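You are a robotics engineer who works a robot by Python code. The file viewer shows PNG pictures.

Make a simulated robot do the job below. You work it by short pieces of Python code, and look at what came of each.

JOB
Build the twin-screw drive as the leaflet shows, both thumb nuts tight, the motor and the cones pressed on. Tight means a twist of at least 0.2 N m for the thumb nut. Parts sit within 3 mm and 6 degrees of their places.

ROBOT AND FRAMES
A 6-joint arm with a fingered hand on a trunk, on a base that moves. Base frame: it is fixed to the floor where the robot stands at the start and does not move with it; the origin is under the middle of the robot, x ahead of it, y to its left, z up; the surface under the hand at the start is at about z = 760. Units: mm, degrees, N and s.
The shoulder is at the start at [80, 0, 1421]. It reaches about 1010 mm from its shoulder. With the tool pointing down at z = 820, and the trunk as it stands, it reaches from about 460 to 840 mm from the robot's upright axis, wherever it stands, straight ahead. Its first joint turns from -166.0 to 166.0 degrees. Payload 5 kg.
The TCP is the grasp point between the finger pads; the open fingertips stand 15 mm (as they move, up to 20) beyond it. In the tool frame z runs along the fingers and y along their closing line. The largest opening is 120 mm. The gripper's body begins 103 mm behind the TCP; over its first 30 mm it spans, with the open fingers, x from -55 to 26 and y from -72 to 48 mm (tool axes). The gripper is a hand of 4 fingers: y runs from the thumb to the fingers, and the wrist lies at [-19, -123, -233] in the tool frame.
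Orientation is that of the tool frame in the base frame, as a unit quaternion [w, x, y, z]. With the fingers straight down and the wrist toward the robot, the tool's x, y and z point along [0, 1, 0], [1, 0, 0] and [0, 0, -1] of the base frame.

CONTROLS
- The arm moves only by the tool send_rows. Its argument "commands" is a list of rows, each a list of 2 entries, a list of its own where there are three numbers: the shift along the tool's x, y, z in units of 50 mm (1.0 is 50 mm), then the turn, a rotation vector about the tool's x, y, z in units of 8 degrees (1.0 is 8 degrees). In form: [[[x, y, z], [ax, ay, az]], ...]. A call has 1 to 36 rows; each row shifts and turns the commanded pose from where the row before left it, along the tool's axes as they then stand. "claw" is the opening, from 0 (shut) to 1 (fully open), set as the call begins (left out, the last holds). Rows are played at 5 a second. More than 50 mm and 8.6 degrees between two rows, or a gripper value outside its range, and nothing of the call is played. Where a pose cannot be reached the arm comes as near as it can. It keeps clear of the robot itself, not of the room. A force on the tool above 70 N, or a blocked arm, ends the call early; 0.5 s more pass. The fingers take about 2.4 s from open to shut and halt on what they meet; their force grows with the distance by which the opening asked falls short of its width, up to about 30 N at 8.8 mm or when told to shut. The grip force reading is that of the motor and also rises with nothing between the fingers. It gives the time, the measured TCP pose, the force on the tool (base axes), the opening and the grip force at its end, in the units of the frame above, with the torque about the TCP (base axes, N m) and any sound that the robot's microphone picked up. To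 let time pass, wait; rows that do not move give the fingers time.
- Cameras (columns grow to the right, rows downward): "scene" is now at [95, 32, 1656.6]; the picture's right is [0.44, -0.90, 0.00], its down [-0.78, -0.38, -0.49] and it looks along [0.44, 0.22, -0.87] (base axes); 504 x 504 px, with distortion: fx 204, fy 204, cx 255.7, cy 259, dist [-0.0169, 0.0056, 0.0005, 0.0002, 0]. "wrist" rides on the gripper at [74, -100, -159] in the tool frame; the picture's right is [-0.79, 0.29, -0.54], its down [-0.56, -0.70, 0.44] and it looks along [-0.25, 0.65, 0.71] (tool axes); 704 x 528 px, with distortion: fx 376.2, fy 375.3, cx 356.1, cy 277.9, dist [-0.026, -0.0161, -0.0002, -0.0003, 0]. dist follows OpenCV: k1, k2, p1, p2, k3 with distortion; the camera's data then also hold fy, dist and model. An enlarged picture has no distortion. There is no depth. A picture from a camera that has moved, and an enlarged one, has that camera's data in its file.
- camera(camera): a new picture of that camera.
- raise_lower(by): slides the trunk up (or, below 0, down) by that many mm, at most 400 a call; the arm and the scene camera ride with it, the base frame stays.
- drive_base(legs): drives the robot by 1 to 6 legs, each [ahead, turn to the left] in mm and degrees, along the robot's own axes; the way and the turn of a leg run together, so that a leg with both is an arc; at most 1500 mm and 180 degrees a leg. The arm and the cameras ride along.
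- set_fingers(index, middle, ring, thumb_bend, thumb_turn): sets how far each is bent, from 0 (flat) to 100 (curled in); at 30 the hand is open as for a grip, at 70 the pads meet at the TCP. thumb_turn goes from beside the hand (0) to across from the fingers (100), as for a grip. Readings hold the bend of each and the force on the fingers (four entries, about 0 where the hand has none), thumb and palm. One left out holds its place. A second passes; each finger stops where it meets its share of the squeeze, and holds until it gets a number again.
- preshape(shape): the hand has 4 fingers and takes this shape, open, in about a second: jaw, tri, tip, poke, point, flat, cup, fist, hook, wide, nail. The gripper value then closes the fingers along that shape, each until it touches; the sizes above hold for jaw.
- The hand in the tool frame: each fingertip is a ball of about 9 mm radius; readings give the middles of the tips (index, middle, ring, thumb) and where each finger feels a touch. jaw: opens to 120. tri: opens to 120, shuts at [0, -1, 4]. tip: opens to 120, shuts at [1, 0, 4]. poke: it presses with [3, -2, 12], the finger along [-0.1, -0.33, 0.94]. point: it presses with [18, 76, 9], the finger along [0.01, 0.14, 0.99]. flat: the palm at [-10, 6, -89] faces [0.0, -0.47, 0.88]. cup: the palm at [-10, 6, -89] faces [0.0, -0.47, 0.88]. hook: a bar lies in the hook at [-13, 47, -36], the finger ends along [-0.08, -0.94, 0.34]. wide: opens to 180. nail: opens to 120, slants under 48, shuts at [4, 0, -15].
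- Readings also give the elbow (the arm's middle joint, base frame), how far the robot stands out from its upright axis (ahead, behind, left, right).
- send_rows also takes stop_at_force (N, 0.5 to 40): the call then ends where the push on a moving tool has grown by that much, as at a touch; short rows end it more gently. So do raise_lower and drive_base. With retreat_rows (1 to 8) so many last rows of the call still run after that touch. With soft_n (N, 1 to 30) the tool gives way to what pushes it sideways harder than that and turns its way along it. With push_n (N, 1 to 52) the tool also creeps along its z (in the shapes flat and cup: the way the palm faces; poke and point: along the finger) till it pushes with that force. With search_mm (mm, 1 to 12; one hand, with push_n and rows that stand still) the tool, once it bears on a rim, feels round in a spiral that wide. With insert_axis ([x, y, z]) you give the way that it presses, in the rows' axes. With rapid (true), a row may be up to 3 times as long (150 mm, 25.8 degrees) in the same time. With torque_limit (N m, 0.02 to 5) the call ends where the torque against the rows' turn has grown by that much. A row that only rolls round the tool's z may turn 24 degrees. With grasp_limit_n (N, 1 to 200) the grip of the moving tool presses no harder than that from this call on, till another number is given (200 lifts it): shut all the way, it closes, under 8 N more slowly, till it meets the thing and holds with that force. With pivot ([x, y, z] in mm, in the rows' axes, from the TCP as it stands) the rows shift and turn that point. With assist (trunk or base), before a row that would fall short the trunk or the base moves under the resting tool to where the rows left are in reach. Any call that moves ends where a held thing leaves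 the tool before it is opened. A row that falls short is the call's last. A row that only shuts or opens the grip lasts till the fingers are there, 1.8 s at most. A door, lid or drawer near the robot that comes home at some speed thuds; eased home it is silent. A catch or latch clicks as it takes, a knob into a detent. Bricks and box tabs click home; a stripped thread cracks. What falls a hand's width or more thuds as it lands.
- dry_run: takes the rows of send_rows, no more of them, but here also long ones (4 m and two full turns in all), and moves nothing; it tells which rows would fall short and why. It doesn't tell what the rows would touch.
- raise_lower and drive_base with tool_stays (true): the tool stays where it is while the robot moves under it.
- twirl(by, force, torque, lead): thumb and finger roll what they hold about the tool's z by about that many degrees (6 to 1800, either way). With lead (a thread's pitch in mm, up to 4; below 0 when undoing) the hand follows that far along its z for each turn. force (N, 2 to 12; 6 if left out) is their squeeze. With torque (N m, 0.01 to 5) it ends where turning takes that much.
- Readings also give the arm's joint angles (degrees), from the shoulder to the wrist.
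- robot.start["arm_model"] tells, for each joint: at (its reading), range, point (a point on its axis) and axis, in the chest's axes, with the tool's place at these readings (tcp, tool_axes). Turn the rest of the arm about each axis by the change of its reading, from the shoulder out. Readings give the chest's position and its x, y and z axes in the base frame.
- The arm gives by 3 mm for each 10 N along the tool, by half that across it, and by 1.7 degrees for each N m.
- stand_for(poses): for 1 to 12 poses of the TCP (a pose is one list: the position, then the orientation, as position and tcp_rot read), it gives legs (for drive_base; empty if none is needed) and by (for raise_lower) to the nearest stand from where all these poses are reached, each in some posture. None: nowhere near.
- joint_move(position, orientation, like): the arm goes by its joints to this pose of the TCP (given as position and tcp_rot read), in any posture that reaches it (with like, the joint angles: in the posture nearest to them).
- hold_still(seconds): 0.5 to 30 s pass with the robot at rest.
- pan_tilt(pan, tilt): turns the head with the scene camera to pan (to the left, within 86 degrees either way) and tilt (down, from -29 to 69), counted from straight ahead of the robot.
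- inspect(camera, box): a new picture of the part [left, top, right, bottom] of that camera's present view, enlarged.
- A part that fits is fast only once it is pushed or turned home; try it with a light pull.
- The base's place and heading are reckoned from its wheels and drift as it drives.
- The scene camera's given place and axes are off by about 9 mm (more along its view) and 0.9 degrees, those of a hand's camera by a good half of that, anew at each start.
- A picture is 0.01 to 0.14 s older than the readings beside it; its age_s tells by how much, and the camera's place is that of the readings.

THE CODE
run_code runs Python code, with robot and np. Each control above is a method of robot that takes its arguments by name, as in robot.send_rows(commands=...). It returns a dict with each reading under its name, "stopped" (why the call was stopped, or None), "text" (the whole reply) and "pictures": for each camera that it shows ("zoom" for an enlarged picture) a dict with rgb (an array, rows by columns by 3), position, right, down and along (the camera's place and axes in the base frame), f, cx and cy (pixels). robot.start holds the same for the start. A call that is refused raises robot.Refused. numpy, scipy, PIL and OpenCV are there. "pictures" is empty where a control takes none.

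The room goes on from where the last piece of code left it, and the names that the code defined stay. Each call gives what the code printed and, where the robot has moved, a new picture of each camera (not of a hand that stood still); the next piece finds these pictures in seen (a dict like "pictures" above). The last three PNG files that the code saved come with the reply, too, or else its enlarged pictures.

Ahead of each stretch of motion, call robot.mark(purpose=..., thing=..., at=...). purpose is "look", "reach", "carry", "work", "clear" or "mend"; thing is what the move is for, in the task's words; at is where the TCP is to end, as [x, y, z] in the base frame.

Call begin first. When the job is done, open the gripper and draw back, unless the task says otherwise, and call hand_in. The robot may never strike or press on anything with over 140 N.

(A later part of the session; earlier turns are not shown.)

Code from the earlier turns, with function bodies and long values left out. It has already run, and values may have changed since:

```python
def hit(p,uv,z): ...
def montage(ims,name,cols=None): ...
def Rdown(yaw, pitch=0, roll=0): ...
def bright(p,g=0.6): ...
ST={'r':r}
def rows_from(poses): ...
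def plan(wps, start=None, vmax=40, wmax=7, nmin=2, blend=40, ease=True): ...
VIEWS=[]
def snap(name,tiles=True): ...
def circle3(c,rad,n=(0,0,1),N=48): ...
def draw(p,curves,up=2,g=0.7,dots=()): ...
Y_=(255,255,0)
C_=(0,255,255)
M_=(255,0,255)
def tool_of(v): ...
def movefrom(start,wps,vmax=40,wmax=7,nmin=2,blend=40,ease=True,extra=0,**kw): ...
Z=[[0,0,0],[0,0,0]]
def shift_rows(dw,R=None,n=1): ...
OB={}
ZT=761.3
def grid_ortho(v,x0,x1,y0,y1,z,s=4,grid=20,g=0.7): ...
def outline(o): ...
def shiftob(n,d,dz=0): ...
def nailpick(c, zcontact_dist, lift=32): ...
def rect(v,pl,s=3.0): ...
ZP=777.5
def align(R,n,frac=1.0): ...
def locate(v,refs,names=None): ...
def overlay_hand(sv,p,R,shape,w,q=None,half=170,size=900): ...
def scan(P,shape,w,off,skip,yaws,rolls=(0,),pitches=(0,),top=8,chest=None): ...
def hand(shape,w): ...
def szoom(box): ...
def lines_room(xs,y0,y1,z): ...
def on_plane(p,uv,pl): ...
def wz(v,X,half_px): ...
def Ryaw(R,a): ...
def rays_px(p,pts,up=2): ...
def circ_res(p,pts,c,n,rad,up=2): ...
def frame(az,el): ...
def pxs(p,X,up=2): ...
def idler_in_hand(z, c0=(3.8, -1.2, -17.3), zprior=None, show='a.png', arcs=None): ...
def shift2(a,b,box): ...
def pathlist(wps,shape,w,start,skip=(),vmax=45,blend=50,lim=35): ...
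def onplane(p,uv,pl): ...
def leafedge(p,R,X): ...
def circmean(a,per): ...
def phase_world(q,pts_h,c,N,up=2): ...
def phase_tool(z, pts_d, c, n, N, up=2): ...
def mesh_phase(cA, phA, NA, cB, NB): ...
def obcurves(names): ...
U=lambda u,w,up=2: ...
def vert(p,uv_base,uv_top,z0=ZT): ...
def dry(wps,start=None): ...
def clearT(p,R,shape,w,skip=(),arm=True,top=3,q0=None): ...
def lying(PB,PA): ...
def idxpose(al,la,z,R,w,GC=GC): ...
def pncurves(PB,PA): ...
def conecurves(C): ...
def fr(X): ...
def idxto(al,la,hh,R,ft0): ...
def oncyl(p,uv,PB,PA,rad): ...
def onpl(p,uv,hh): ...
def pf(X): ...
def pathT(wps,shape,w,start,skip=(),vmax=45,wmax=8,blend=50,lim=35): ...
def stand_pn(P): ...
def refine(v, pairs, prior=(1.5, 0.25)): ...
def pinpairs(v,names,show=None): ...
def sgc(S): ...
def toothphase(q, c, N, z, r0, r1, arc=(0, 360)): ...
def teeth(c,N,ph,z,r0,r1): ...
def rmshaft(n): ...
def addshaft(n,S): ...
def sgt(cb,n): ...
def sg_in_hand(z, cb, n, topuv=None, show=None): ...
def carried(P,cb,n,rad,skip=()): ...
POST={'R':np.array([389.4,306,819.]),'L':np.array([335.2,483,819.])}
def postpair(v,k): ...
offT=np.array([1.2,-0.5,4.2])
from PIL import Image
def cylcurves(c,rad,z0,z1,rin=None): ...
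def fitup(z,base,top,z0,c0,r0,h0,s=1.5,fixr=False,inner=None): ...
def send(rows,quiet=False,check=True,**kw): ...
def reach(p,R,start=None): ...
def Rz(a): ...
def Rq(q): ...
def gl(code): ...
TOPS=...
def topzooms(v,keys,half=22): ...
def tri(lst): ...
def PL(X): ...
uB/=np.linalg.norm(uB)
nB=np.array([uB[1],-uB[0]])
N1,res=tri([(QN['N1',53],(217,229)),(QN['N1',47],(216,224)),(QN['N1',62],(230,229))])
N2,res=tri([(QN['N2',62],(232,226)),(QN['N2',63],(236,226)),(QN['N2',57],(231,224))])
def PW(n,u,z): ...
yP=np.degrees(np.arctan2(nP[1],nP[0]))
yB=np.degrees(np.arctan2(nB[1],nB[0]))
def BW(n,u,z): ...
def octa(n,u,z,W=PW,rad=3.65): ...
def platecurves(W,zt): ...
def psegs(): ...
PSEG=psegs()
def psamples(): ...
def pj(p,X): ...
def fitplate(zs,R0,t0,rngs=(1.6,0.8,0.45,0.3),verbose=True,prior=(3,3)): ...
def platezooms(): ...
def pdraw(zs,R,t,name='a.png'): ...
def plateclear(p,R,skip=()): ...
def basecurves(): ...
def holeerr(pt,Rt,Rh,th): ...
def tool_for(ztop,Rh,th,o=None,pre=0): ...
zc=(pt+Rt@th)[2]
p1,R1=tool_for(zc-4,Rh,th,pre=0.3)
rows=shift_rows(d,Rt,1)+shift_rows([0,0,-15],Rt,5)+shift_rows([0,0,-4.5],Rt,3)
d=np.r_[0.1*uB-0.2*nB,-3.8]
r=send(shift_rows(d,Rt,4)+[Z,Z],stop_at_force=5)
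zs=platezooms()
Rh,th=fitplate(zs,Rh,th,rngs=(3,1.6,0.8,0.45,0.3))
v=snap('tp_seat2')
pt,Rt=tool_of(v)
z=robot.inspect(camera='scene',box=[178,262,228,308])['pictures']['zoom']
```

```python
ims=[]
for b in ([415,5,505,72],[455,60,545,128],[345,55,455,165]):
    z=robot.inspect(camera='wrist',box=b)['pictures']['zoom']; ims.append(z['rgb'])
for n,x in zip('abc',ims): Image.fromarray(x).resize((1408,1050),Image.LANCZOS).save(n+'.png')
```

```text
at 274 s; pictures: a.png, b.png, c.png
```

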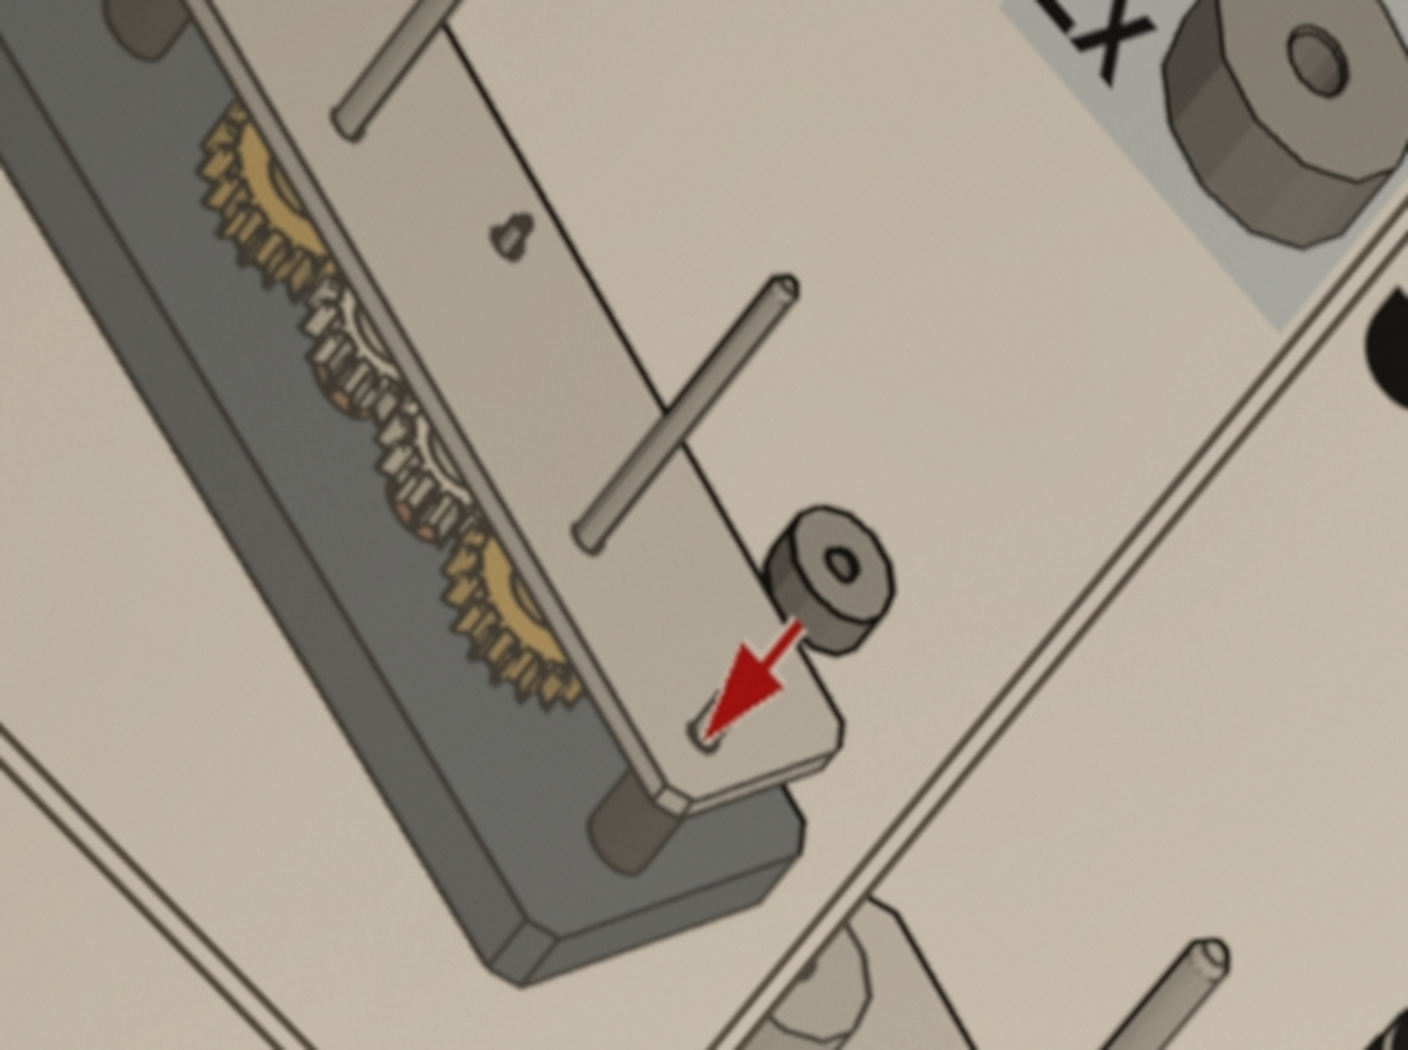

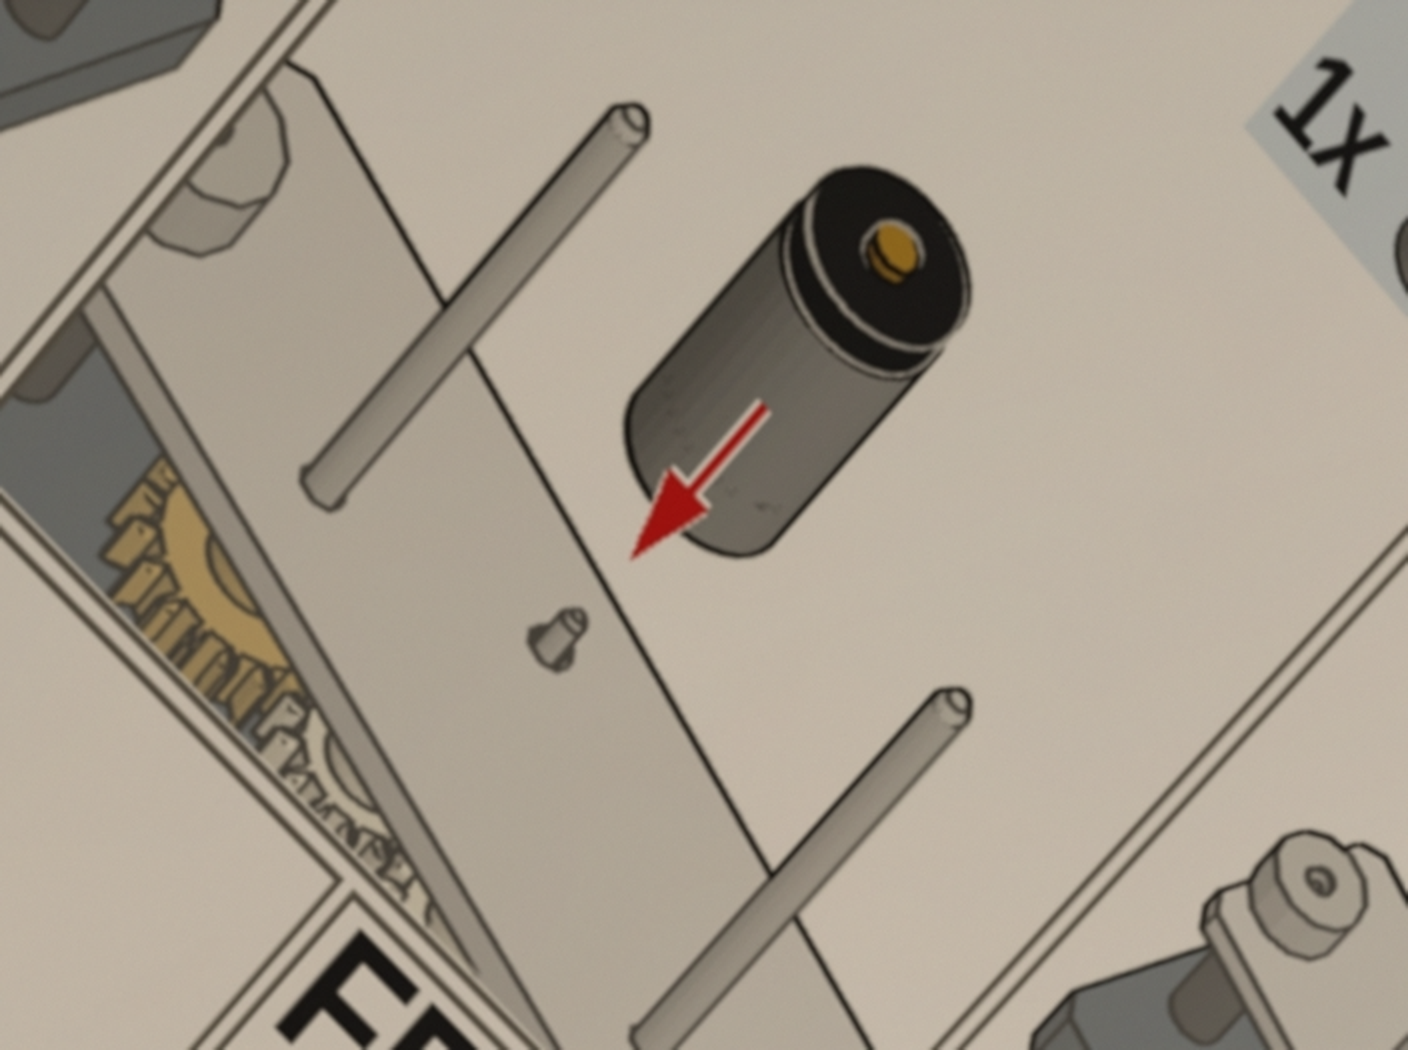

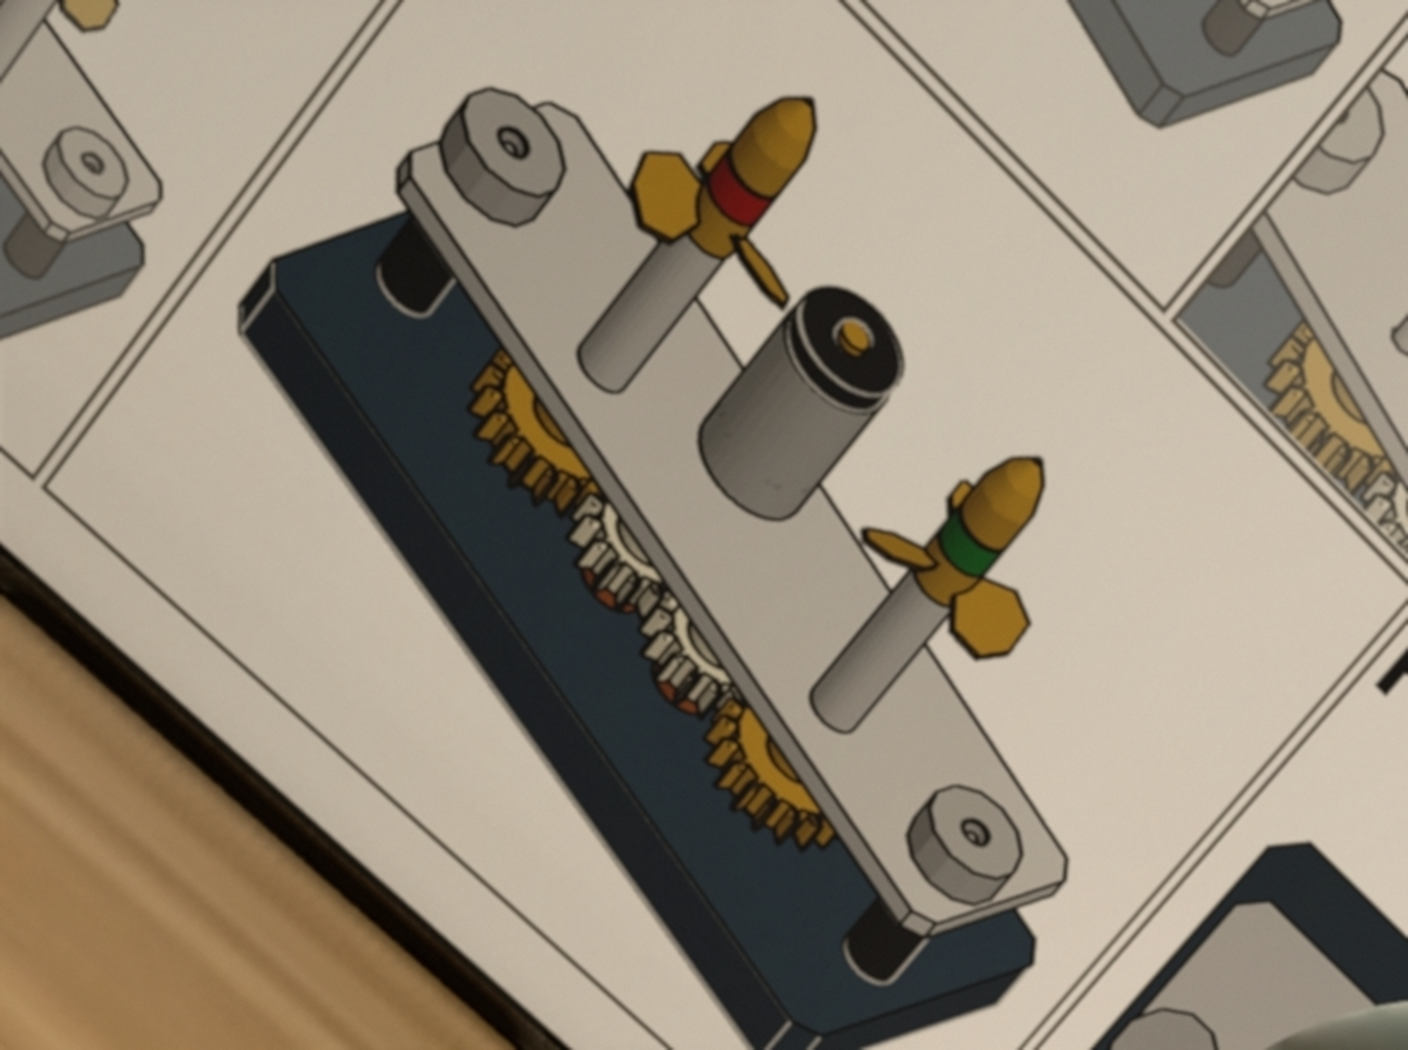

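```python
v=VIEWS[-1]
Wp=lambda n,u,z: pt+Rt@(Rh@np.array([n,u,z])+th)
pc=[(np.array([Wp(*a_),Wp(*b_)]),Y_) for a_,b_,k in PSEG if k not in 'ob']
ZZ=[wz(v,X,16) for X in (POST['L']-[0,0,4],POST['R']-[0,0,4],TOPS['pn']-[0,0,2],np.r_[TOPS['shL'][:2],812])]
cs=[(circle3(POST['L'],1.9),M_),(circle3(POST['R'],1.9),M_),(circle3(TOPS['pn'],1.1),M_)]+[(circle3(np.r_[X[:2],810.8],3),C_) for X in (POST['L'],POST['R'],TOPS['shL'])]
montage([draw(z,pc+cs,up=1,g=0.55) for z in ZZ],'a.png',cols=2)
montage([bright(z,0.55) for z in ZZ],'b.png',cols=2)
```

```text
at 274 s; pictures: a.png, b.png
```

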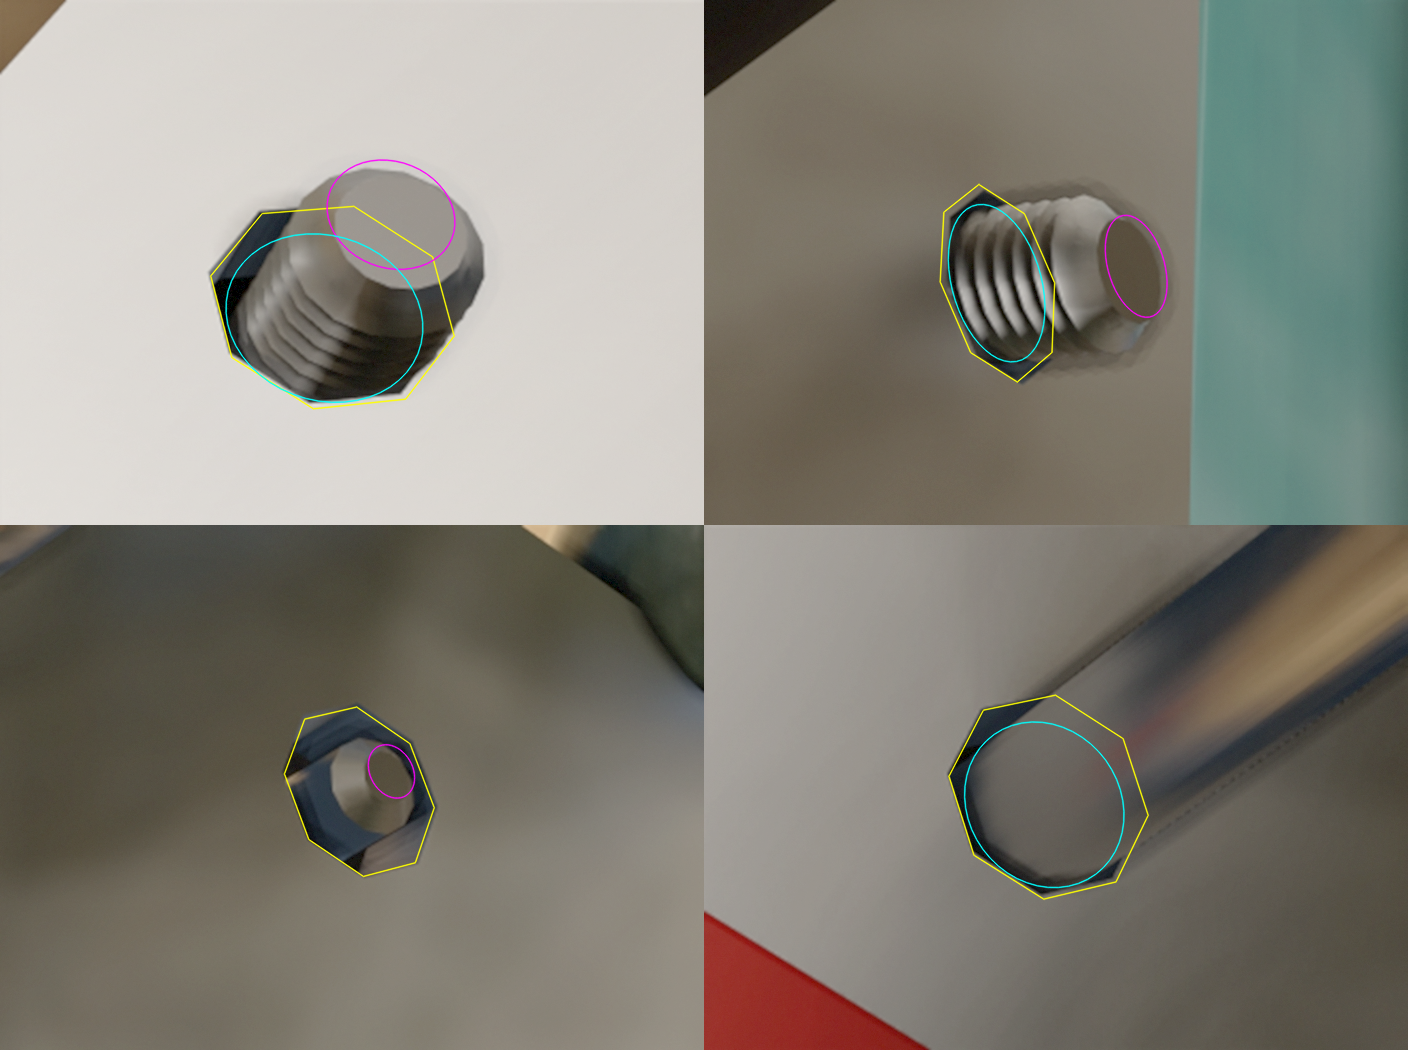

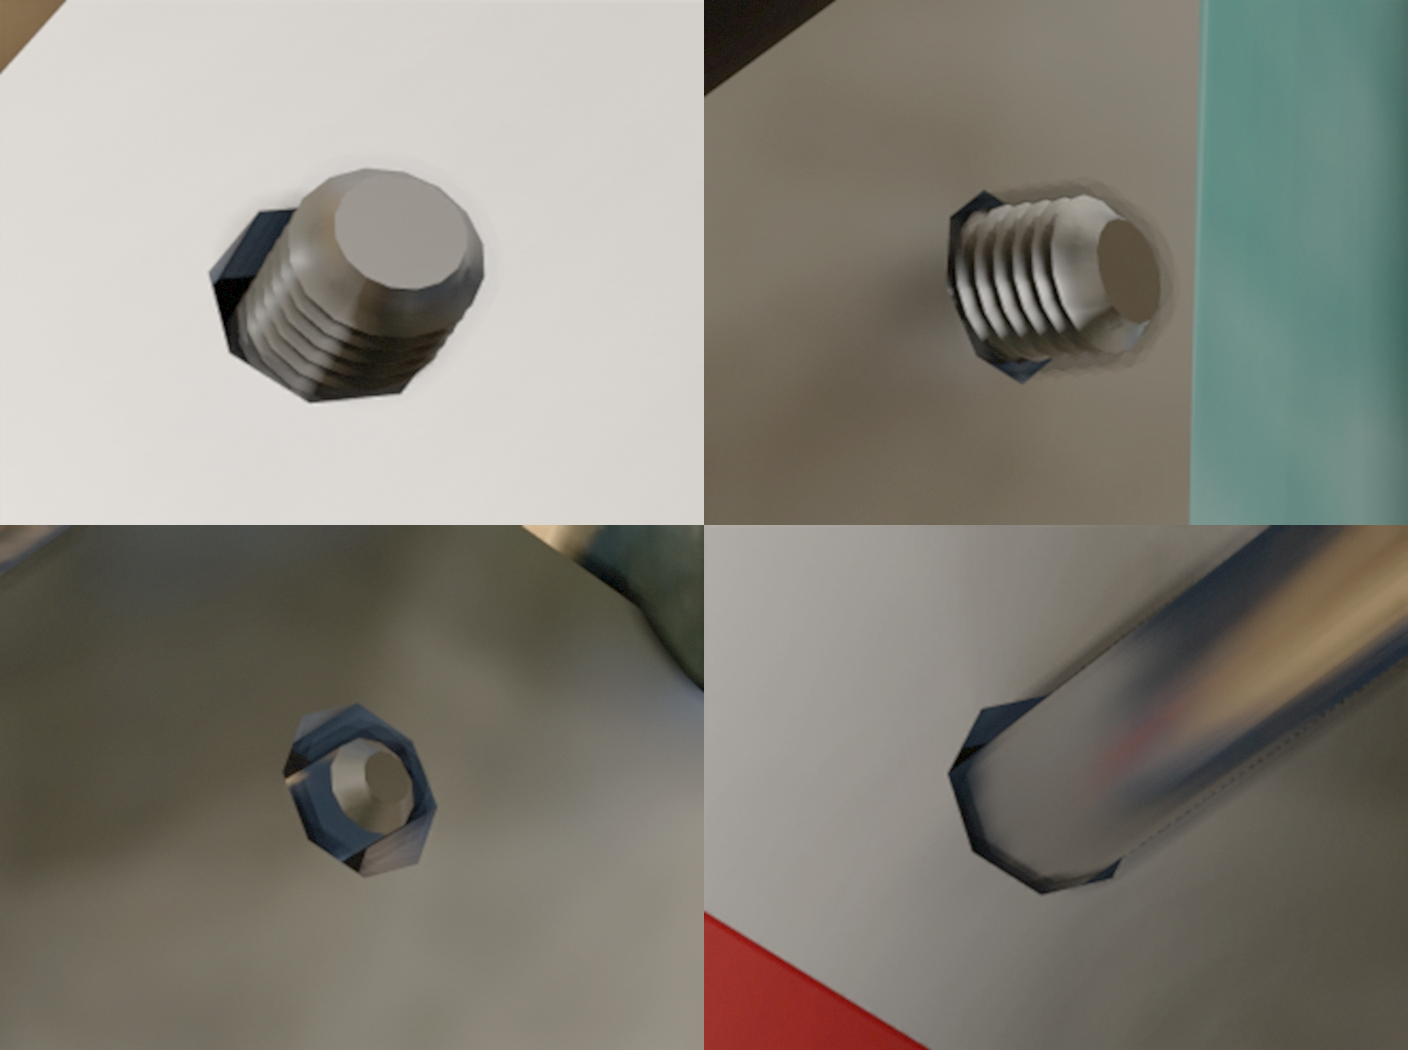

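```python
rows=shift_rows(np.r_[-0.55*uB-0.1*nB,0.4],Rt,1)+[Z]+shift_rows(np.r_[-0.2*uB,-5.0],Rt,5)
r=send(rows,stop_at_force=5)
zs=platezooms(); Rh,th=fitplate(zs,Rh,th,rngs=(3,1.6,0.8,0.45,0.3))
v=snap('tp_seat3'); locate(v,[6,7,9,13,20,24,27,55,56,65,69,70,71]); pt,Rt=tool_of(v); holeerr(pt,Rt,Rh,th); print(pt,(pt+Rt@th))
ZZ=[wz(v,X,16) for X in (POST['L']-[0,0,4],POST['R']-[0,0,4],TOPS['pn']-[0,0,2],np.r_[TOPS['shL'][:2],812])]
montage([bright(z,0.55) for z in ZZ],'b.png',cols=2)
```

```text
stopped: None | time=275.7 position=[371.3, 409.2, 805.9] ft_force=[0.0, 0.3, -0.3] moment=[-0.01, 0.0, -0.03] grip_width=52.0 finger_force=13.1 finger forces=[6.3, 6.3, 0.0, 0.1, 12.6, 0.0] fingertips=[[11.4, 35.1, 5.1], [-11.4, 35.1, 4.2], [-32.6, -4.8, -78.5], [0.2, -37.9, 3.1]] joint angles=[-83.3, 2.0, 0.0, 119.1, -36.4, -102.7, 52.0] robot x, y, heading=[132.3, 2.4, -0.0] stands out=[322.0, 296.0, 469.0, 338.0]
plate fit n 263 med 0.04 {np.str_('shR'): (1, 0.08), np.str_('b'): (60, 0.03), np.str_('shL'): (24, 0.11), np.str_('postR'): (10, 0.09), np.str_('postL'): (13, 0.16), np.str_('o'): (127, 0.03), np.str_('pn'): (28, 0.1)} d rot [ 0.16 -0.8   0.33] d t [ 0.2  -0.41 -0.55]
reg n 345 inl 338 med 0.03 [-1.05 -0.03  0.41  0.27  0.03  0.04]
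postL n 0.64 u -0.33 z -17.94
shL n 0.27 u -0.31 z -75.32
pn n 0.12 u -0.73 z -12.39
shR n -0.39 u -0.13 z -74.29
postR n -0.72 u -0.72 z -15.59
tilt n,u deg [-0.54 -0.65]
[370.6  409.11 806.76] [362.2  395.51 806.39]
at 276 s; pictures: scene, wrist, b.png
```

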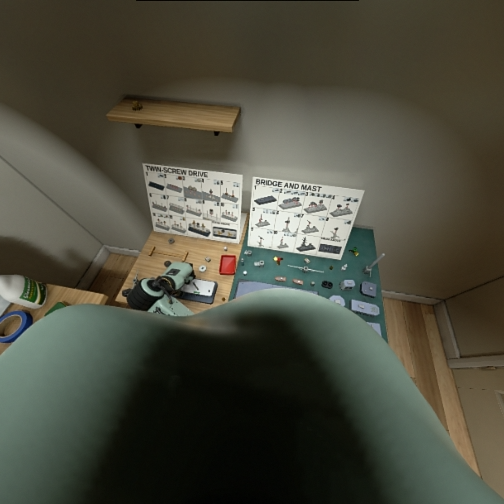

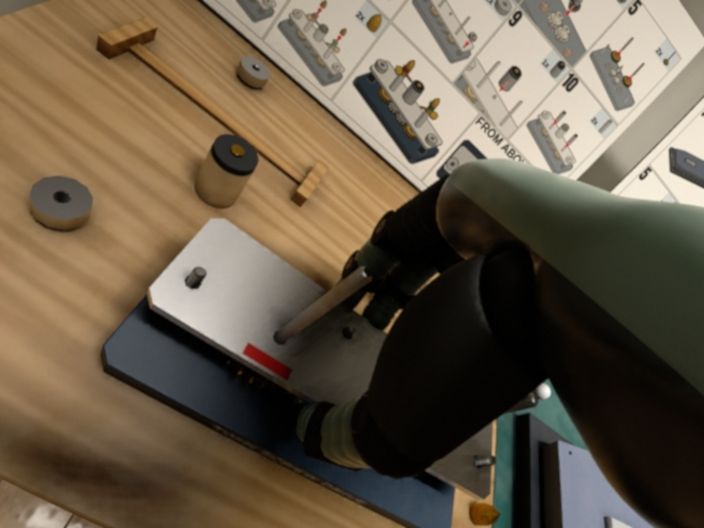

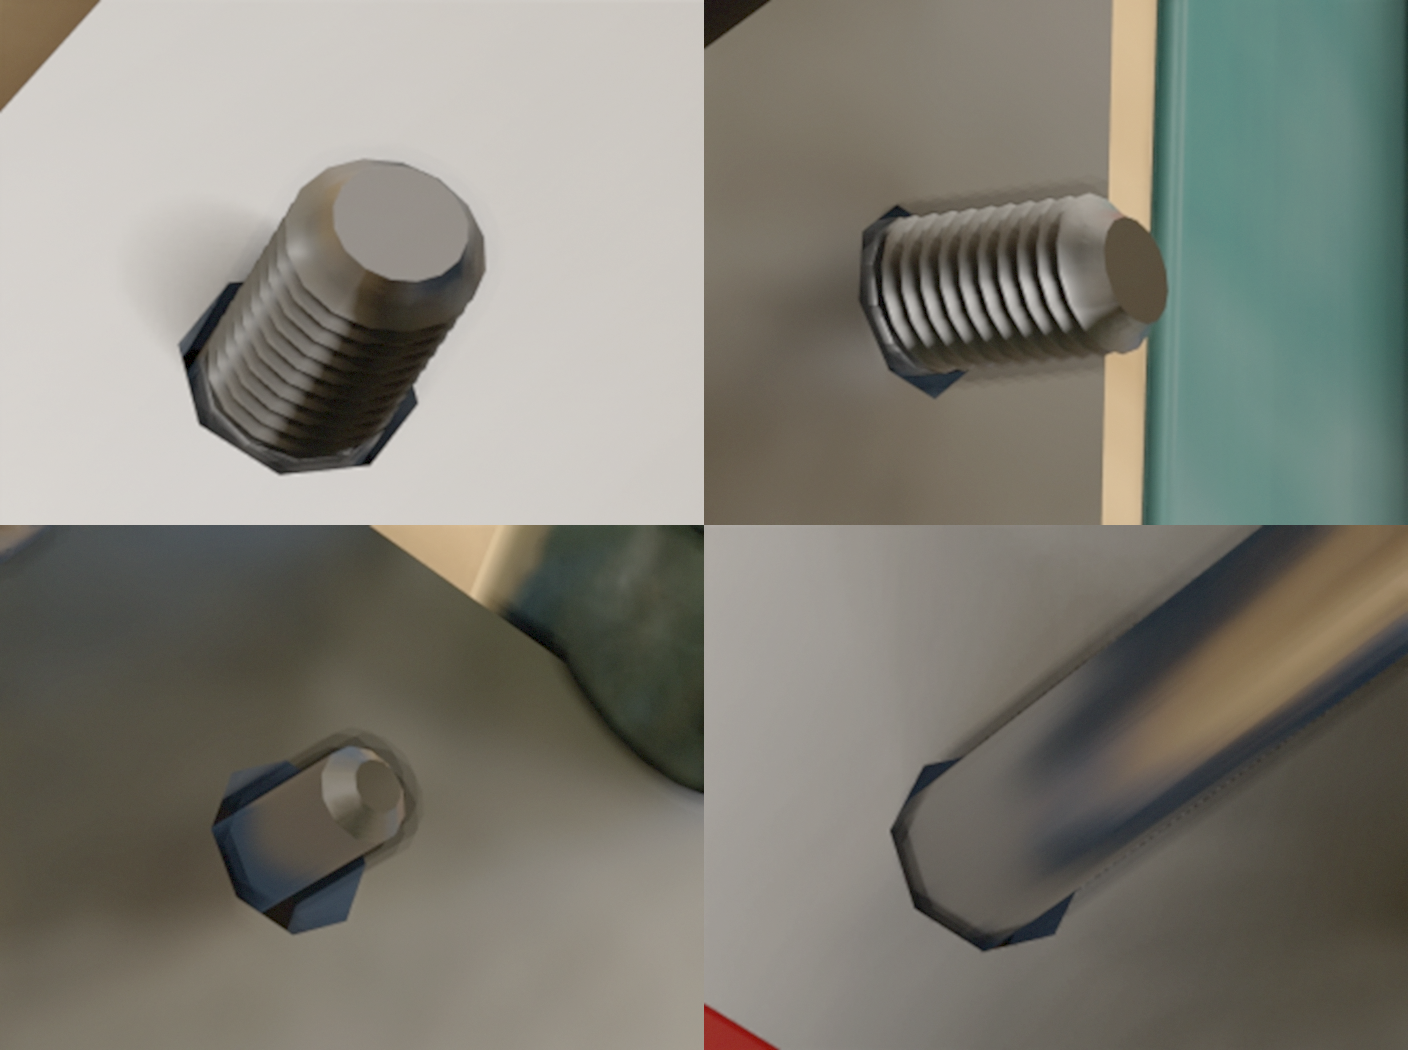

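```python
ZTP=807.2
OB['top']=('b',BW(11,0,0)[:2],yB,29,104,ZTP,802.0)
OB['rack']=('b',PW(11,0,0)[:2],yP,5,70,770,760.7)
pS=(pt.copy(),Rt.copy())
print('nut2 pick'); scan(np.r_[N2[:2],ZT+11.3],'tip',33,offT,('nut2',),range(20,101,10),top=9)
print('nut1 pick'); scan(np.r_[N1[:2],ZT+11.3],'tip',33,offT,('nut1',),range(-20,81,10),top=9)
for k,ys in (('L',range(30,101,10)),('R',range(-20,71,10))):
    print('post',k)
    for y in ys:
        R=Rdown(y,1.5,0); p=np.r_[POST[k][:2],ZTP+11.3]-R@offT
        print(y,clearT(p,R,'tip',30,skip=('post'+k,'top','spacer1','spacer2','base','table'),top=2),reach(p,R)[:60])
```

```text
nut2 pick
yaw,pitch,roll (50, 0, 0) [('motor', 24.9, 54), ('top', 25.0, 21), ('base', 30.8, 18)] q=[-83.  13. 100. -19. -81.  30.] err=0
yaw,pitch,roll (40, 0, 0) [('motor', 23.1, 54), ('top', 23.4, 49), ('base', 35.8, 18)] q=[-85.  14.  98. -25. -85.  41.] err=0
yaw,pitch,roll (30, 0, 0) [('top', 21.5, 49), ('motor', 23.6, 54), ('postL', 35.3, 47)] q=[-87.  16.  96. -30. -89.  51.] err=0
yaw,pitch,roll (60, 0, 0) [('top', 19.6, 21), ('spacer1', 26.3, 21), ('base', 26.4, 18)] q=[-80.  12. 101. -12. -78.  19.] err=0
yaw,pitch,roll (20, 0, 0) [('top', 19.4, 53), ('motor', 26.3, 54), ('postL', 31.8, 48)] q=[-88.  18.  92. -34. -94.  61.] err=0
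yaw,pitch,roll (70, 0, 0) [('top', 15.1, 21), ('spacer1', 21.0, 21), ('base', 22.8, 18)] q=[-77.  12. 102.  -4. -77.   7.] err=0
yaw,pitch,roll (80, 0, 0) [('top', 11.5, 21), ('spacer1', 17.4, 21), ('postL', 18.7, 22)] q=[-74.  12. 101.   3. -76.  -5.] err=0
yaw,pitch,roll (90, 0, 0) [('top', 9.1, 21), ('spacer1', 15.9, 21), ('postL', 17.0, 22)] q=[-72.  13. 100.  11. -77. -17.] err=0
yaw,pitch,roll (100, 0, 0) [('top', 7.8, 21), ('spacer1', 16.9, 21), ('base', 17.2, 18)] q=[-70.  15.  97.  18. -80. -28.] err=0
nut1 pick
yaw,pitch,roll (80, 0, 0) [('leaf1', 10.8, 54), ('blk2', 38.1, 19), ('rack', 38.6, 17)] q=[-57.  31.  72.  14. -69. -24.] err=0
yaw,pitch,roll (60, 0, 0) [('leaf1', 10.6, 54), ('rack', 30.0, 17), ('blk2', 41.0, 19)] q=[-61.  28.  76.  -1. -68.   1.] err=0
yaw,pitch,roll (70, 0, 0) [('leaf1', 10.1, 54), ('rack', 34.0, 17), ('blk2', 38.7, 19)] q=[-59.  29.  75.   7. -68. -11.] err=0
yaw,pitch,roll (-20, 0, 0) [('leaf1', 9.8, 0), ('blk1', 24.9, 17), ('rack', 26.1, 17)] q=[-73.  47.  42. -37. -91.  93.] err=0
yaw,pitch,roll (50, 0, 0) [('leaf1', 8.5, 0), ('rack', 26.6, 17), ('blk2', 44.7, 18)] q=[-63.  28.  76.  -9. -69.  14.] err=0
yaw,pitch,roll (-10, 0, 0) [('leaf1', 7.6, 0), ('rack', 23.7, 17), ('blk1', 28.7, 17)] q=[-73.  42.  52. -37. -89.  82.] err=0
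yaw,pitch,roll (40, 0, 0) [('leaf1', 6.7, 0), ('rack', 24.1, 17), ('blk2', 49.3, 18)] q=[-66.  29.  75. -16. -71.  26.] err=0
yaw,pitch,roll (0, 0, 0) [('leaf1', 6.1, 0), ('rack', 22.1, 17), ('blk1', 33.5, 17)] q=[-72.  38.  60. -35. -85.  71.] err=0
yaw,pitch,roll (30, 0, 0) [('leaf1', 5.5, 0), ('rack', 22.3, 17), ('blk1', 48.7, 16)] q=[-68.  30.  73. -22. -74.  38.] err=0
post L
30 ([('shL', -1.0, 47), ('shLg', 27.7, 15)], 'q=[-87.   8. 115. -32. -97.  45.] err=0') every row is in reach
40 ([('shL', 2.7, 47), ('shLg', 25.0, 15)], 'q=[-84.   6. 117. -26. -93.  36.] err=0') every row is in reach
50 ([('shL', 7.3, 46), ('shLg', 22.5, 15)], 'q=[-81.   4. 119. -19. -89.  26.] err=0') every row is in reach
60 ([('shL', 12.9, 46), ('shLg', 20.5, 15)], 'q=[-78.   4. 120. -11. -86.  15.] err=0') every row is in reach
70 ([('shL', 10.5, 19), ('shLh', 17.6, 15)], 'q=[-74.   4. 120.  -3. -85.   3.] err=0') every row is in reach
80 ([('shL', 3.3, 22), ('shLh', 15.0, 15)], 'q=[-71.   4. 119.   6. -85.  -8.] err=0') every row is in reach
90 ([('shL', -4.4, 23), ('shLh', 13.2, 15)], 'q=[-68.   5. 118.  14. -87. -19.] err=0') every row is in reach
100 ([('shL', -12.2, 23), ('shLh', 12.3, 15)], 'q=[-65.   7. 115.  21. -90. -29.] err=0') every row is in reach
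post R
-20 ([('shRg', 22.7, 15), ('shR', 22.9, 18)], 'q=[ -81.   -5.  127.  -45. -115.   77.] err=24') would fall short: row 1 (row 1: joint 5 at its end (1 is at 
-10 ([('shRg', 25.2, 15), ('shR', 28.3, 16)], 'q=[ -81.   -5.  129.  -44. -115.   68.] err=6') would fall short: row 1 (row 1: joint 5 at its end (1 is at 
0 ([('shRg', 27.9, 15), ('shRh', 32.1, 15)], 'q=[ -80.   -7.  131.  -41. -111.   60.] err=0') every row is in reach
10 ([('shRg', 30.7, 15), ('shRh', 35.8, 15)], 'q=[ -78.  -10.  134.  -37. -104.   52.] err=0') every row is in reach
20 ([('shRg', 33.1, 0), ('shRh', 38.2, 0)], 'q=[-75. -13. 137. -31. -98.  43.] err=0') every row is in reach
30 ([('shRg', 30.2, 0), ('shRh', 34.6, 0)], 'q=[-71. -15. 138. -24. -92.  33.] err=0') every row is in reach
40 ([('shRg', 27.5, 0), ('shR', 29.8, 12)], 'q=[-66. -16. 139. -16. -88.  21.] err=0') every row is in reach
50 ([('shR', 23.3, 12), ('shRg', 24.9, 0)], 'q=[-60. -17. 140.  -6. -85.   9.] err=0') every row is in reach
60 ([('shR', 16.6, 12), ('shRg', 22.8, 0)], 'q=[-54. -16. 139.   3. -85.  -5.] err=0') every row is in reach
70 ([('shR', 9.8, 12), ('shRh', 20.2, 0)], 'q=[-49. -15. 138.  13. -87. -17.] err=0') every row is in reach
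at 276 s; pictures: scene, wrist
```

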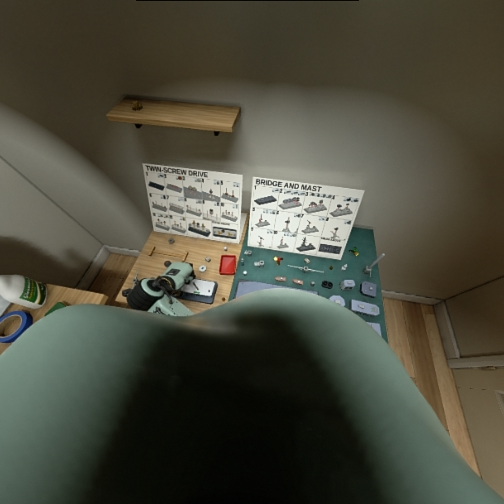

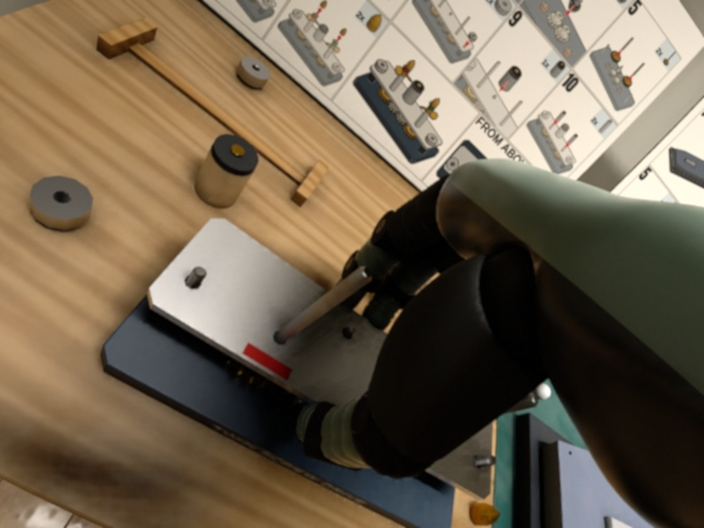

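```python
def safe(poses,shape,w,skip=(),arm=True):
    cs=[clearT(p,R,shape,w,skip=skip,top=1)[0][0] for p,R in poses]
    return min(cs,key=lambda x:x[1])
pt,Rt=pS
pup=pt+[0,0,92]
Rp=Rdown(35,1.5,0); pp=np.r_[N2[:2],ZT+11.3]-Rp@offT; hover=pp+[0,0,22]
wps=[(np.array([352,490,903.]),Rdown(25,1.5,0)),(np.r_[pp[:2]+[1,-4],865],Rp),(hover,Rp)]
poses=pathT(wps,'tip',90,(pup,Rt),lim=22,blend=45)
m1=safe(poses[:5],'tip',120); m2=safe(poses[5:],'tip',70); print(m1,m2)
if m1[1]>9 and m2[1]>8:
    robot.mark(purpose='clear',thing='top plate',at=[float(x) for x in pup])
    r=send([Z,Z]+shift_rows([0,0,8],Rt,1)+shift_rows([0,0,84],Rt,4),claw=66/120)
    if r['stopped'] is None and r['grip_width']>60:
        robot.mark(purpose='reach',thing='thumb nut',at=[float(x) for x in pp])
        r=robot.preshape(shape='tip'); ST['r']=r
        movefrom((pup,Rt),wps,vmax=30,wmax=8,blend=45,claw=33/120,extra=1)
        v=snap('n2_hover'); locate(v,[6,7,9,13,20,24,27,62,63,69]); print(tool_of(v)[0],hover)
        z=wz(v,N2-[0,0,6],50)
        a=draw(z,cylcurves(N2,12.9,ZT,774.3,3.5),up=1,g=0.6); Image.fromarray(a).resize((1056,788),Image.LANCZOS).save('a.png')
        Image.fromarray(bright(v['w'],0.7)).resize((1408,1056),Image.LANCZOS).save('w.png')
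```

```text
0 [371. 409. 899.] [('shL', 45.3, 15), ('shR', 60.0, 15)] q=[ -83.    9.  128.  -40. -115.   42.] err=1
rows 7 max dq 12.0
('shL', 45.5, 15) ('table', 22.9, 15)
stopped: None | time=278.3 position=[370.7, 409.1, 897.4] ft_force=[-1.0, -0.4, 0.4] moment=[0.0, 0.03, 0.03] grip_width=66.1 finger_force=0.1 finger forces=[0.0, 0.0, 0.1, 0.0, 0.1, 0.0] fingertips=[[10.4, 42.4, 5.3], [-10.9, 42.5, 5.1], [-32.5, -9.0, -65.8], [0.2, -43.2, 2.9]] joint angles=[-83.3, 9.2, 0.0, 128.0, -39.7, -115.2, 41.7] robot x, y, heading=[132.3, 2.4, -0.0] stands out=[326.0, 296.0, 468.0, 338.0]
stopped: None | time=281.8 position=[332.4, 559.5, 799.1] ft_force=[0.0, -0.1, 0.5] moment=[0.01, 0.01, -0.01] grip_width=33.6 finger_force=0.0 finger forces=[0.1, 0.0, 0.1, 0.1, 0.1, 0.0] fingertips=[[1.1, 24.8, 5.1], [-11.6, -4.7, -55.4], [-33.5, -8.0, -64.6], [0.5, -27.9, 3.8]] joint angles=[-86.3, 15.6, 0.0, 99.5, -29.0, -89.1, 45.3] robot x, y, heading=[132.3, 2.4, -0.0] stands out=[296.0, 296.0, 607.0, 338.0]
reg n 98 inl 98 med 0.03 [-0.03 -1.54  0.42  0.14 -0.02 -0.03]
[332.93 558.82 798.75] [333.04 558.82 798.81]
at 282 s; pictures: scene, wrist, a.png, w.png
```

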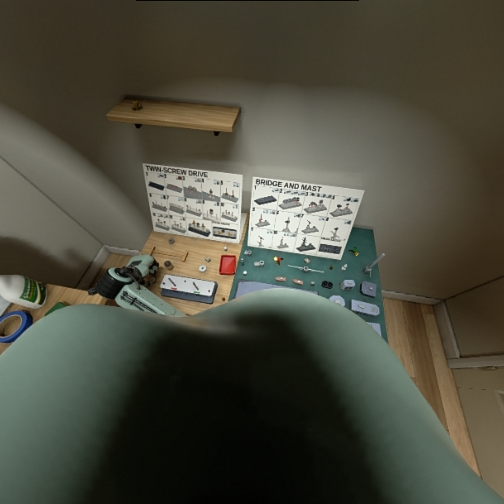

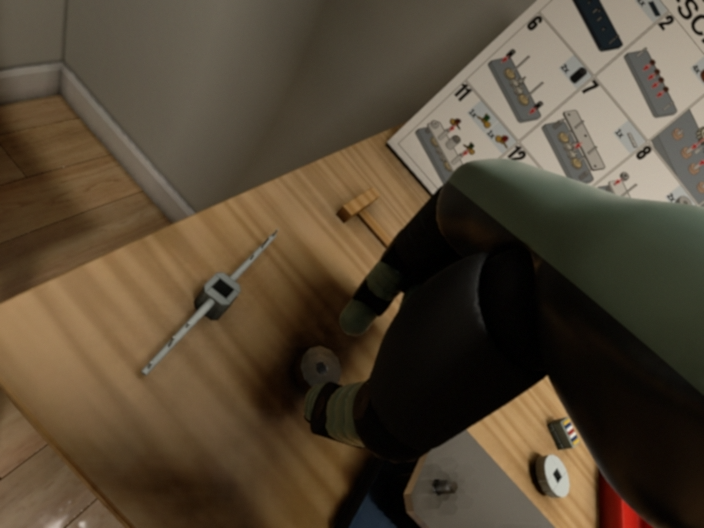

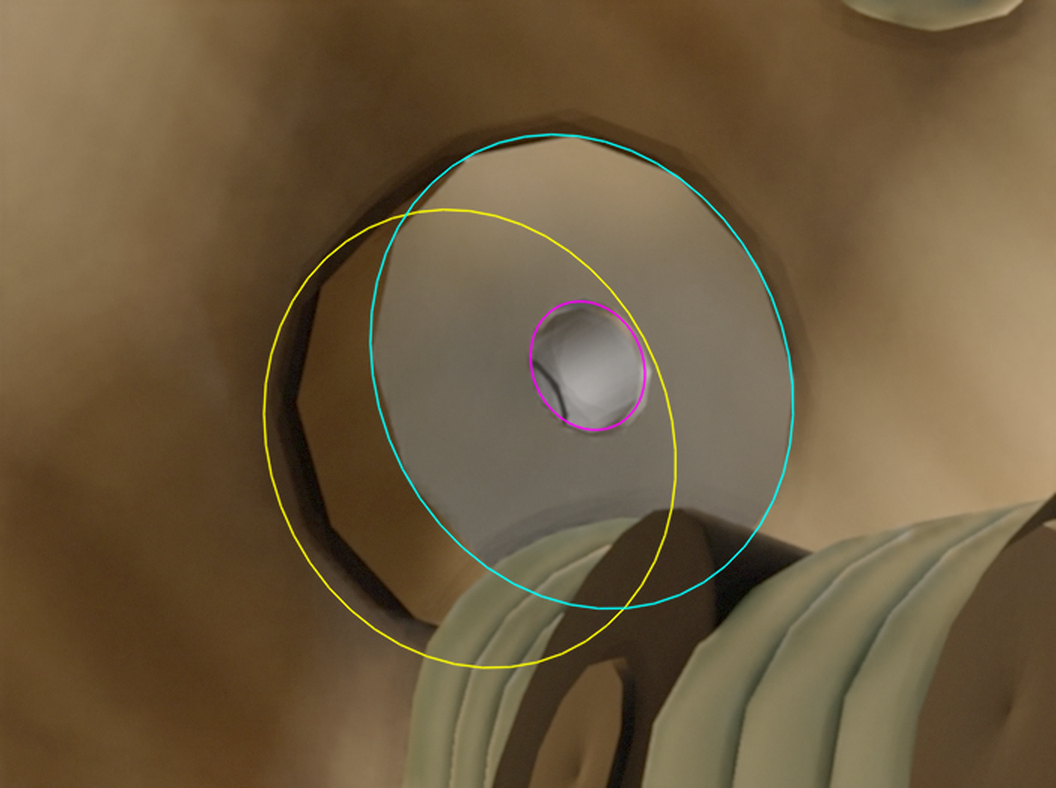

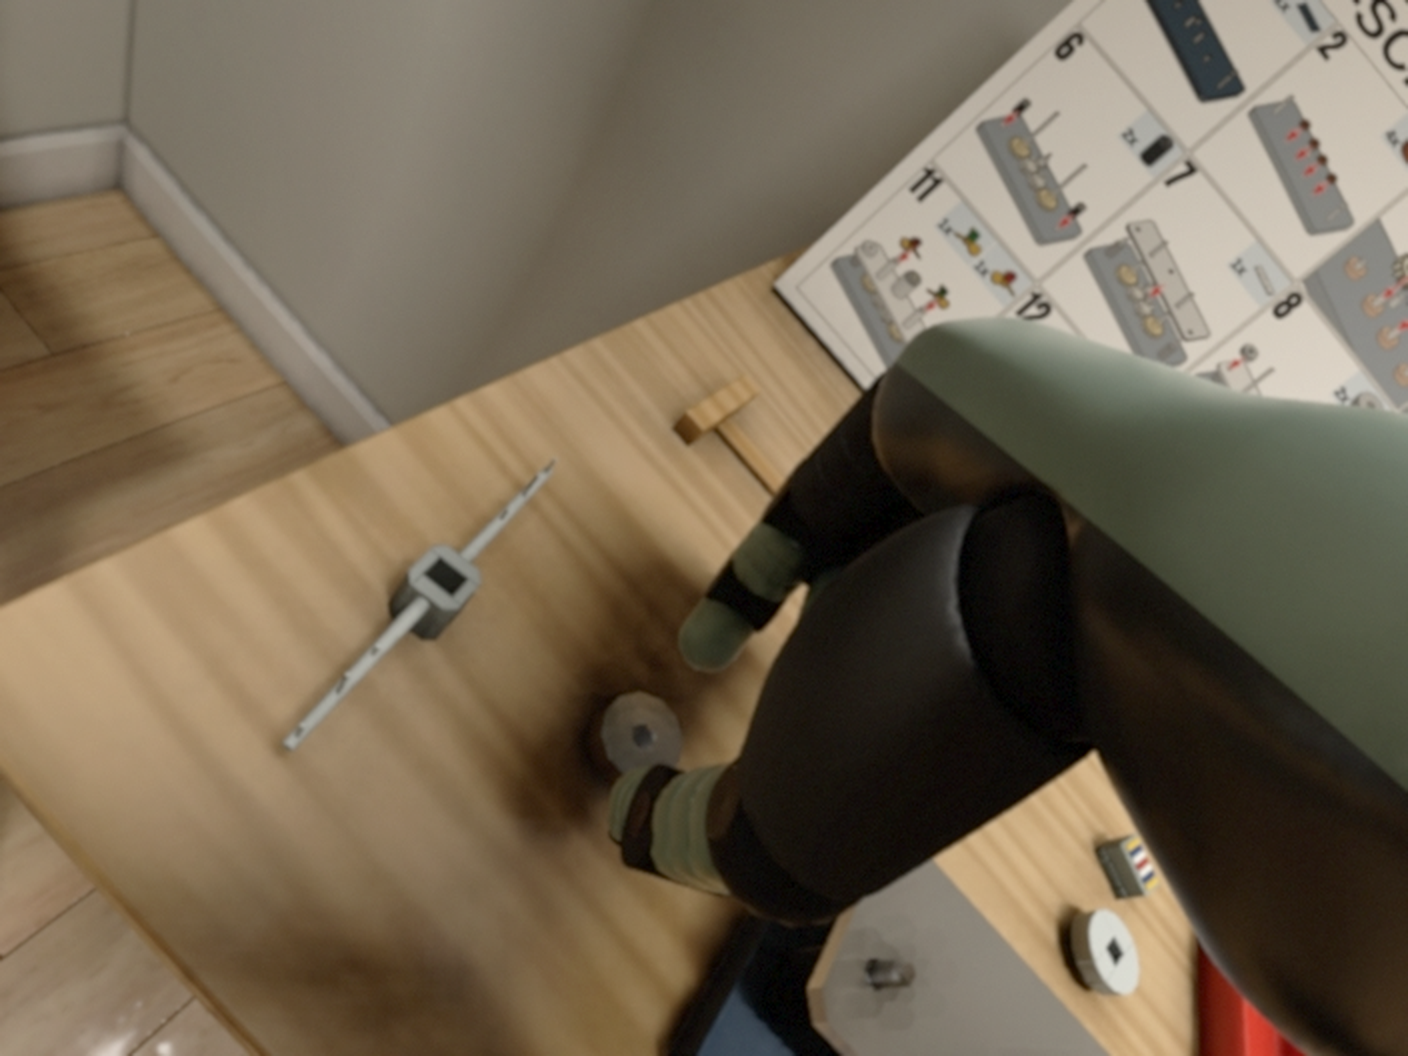

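```python
for uv in [(572,137),(467,158),(665,170),(392,243)]:
    X=hit(z,(uv[0]/1.5,uv[1]/1.5),774.3)-N2; print(round(np.hypot(*X[:2]),2),round(np.degrees(np.arctan2(X[1],X[0])),1))
for hh in (2,3,4):
  print(hh,[(round(np.hypot(*X[:2]),2),round(np.degrees(np.arctan2(X[1],X[0])),1)) for X in [hit(z,(uv[0]/1.5,uv[1]/1.5),ZT+hh)-N2 for uv in [(320,287),(297,402),(331,525),(412,614)]]])
zs_=robot.inspect(camera='scene',box=[155,262,225,312])['pictures']['zoom']
Image.fromarray(zs_['rgb']).resize((1400,int(1400*zs_['rgb'].shape[0]/zs_['rgb'].shape[1])),Image.LANCZOS).save('b.png')
zz=wz(v,POST['L']-[0,0,15],50); Image.fromarray(draw(zz,platecurves(BW,ZTP)+[(circle3(POST['L'],1.9),M_),(circle3(np.r_[POST['L'][:2],ZP+24.6],7.4),C_)],up=2,g=0.45)).save('a.png')
```

```text
12.77 61.6
12.79 92.7
12.79 34.5
12.75 124.4
2 [(np.float64(12.36), np.float64(117.4)), (np.float64(11.84), np.float64(149.4)), (np.float64(11.78), np.float64(-177.1)), (np.float64(12.02), np.float64(-145.5))]
3 [(np.float64(12.59), np.float64(119.9)), (np.float64(12.31), np.float64(151.0)), (np.float64(12.34), np.float64(-177.2)), (np.float64(12.48), np.float64(-147.1))]
4 [(np.float64(12.83), np.float64(122.4)), (np.float64(12.8), np.float64(152.4)), (np.float64(12.91), np.float64(-177.2)), (np.float64(12.96), np.float64(-148.5))]
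at 282 s; pictures: b.png, a.png
```

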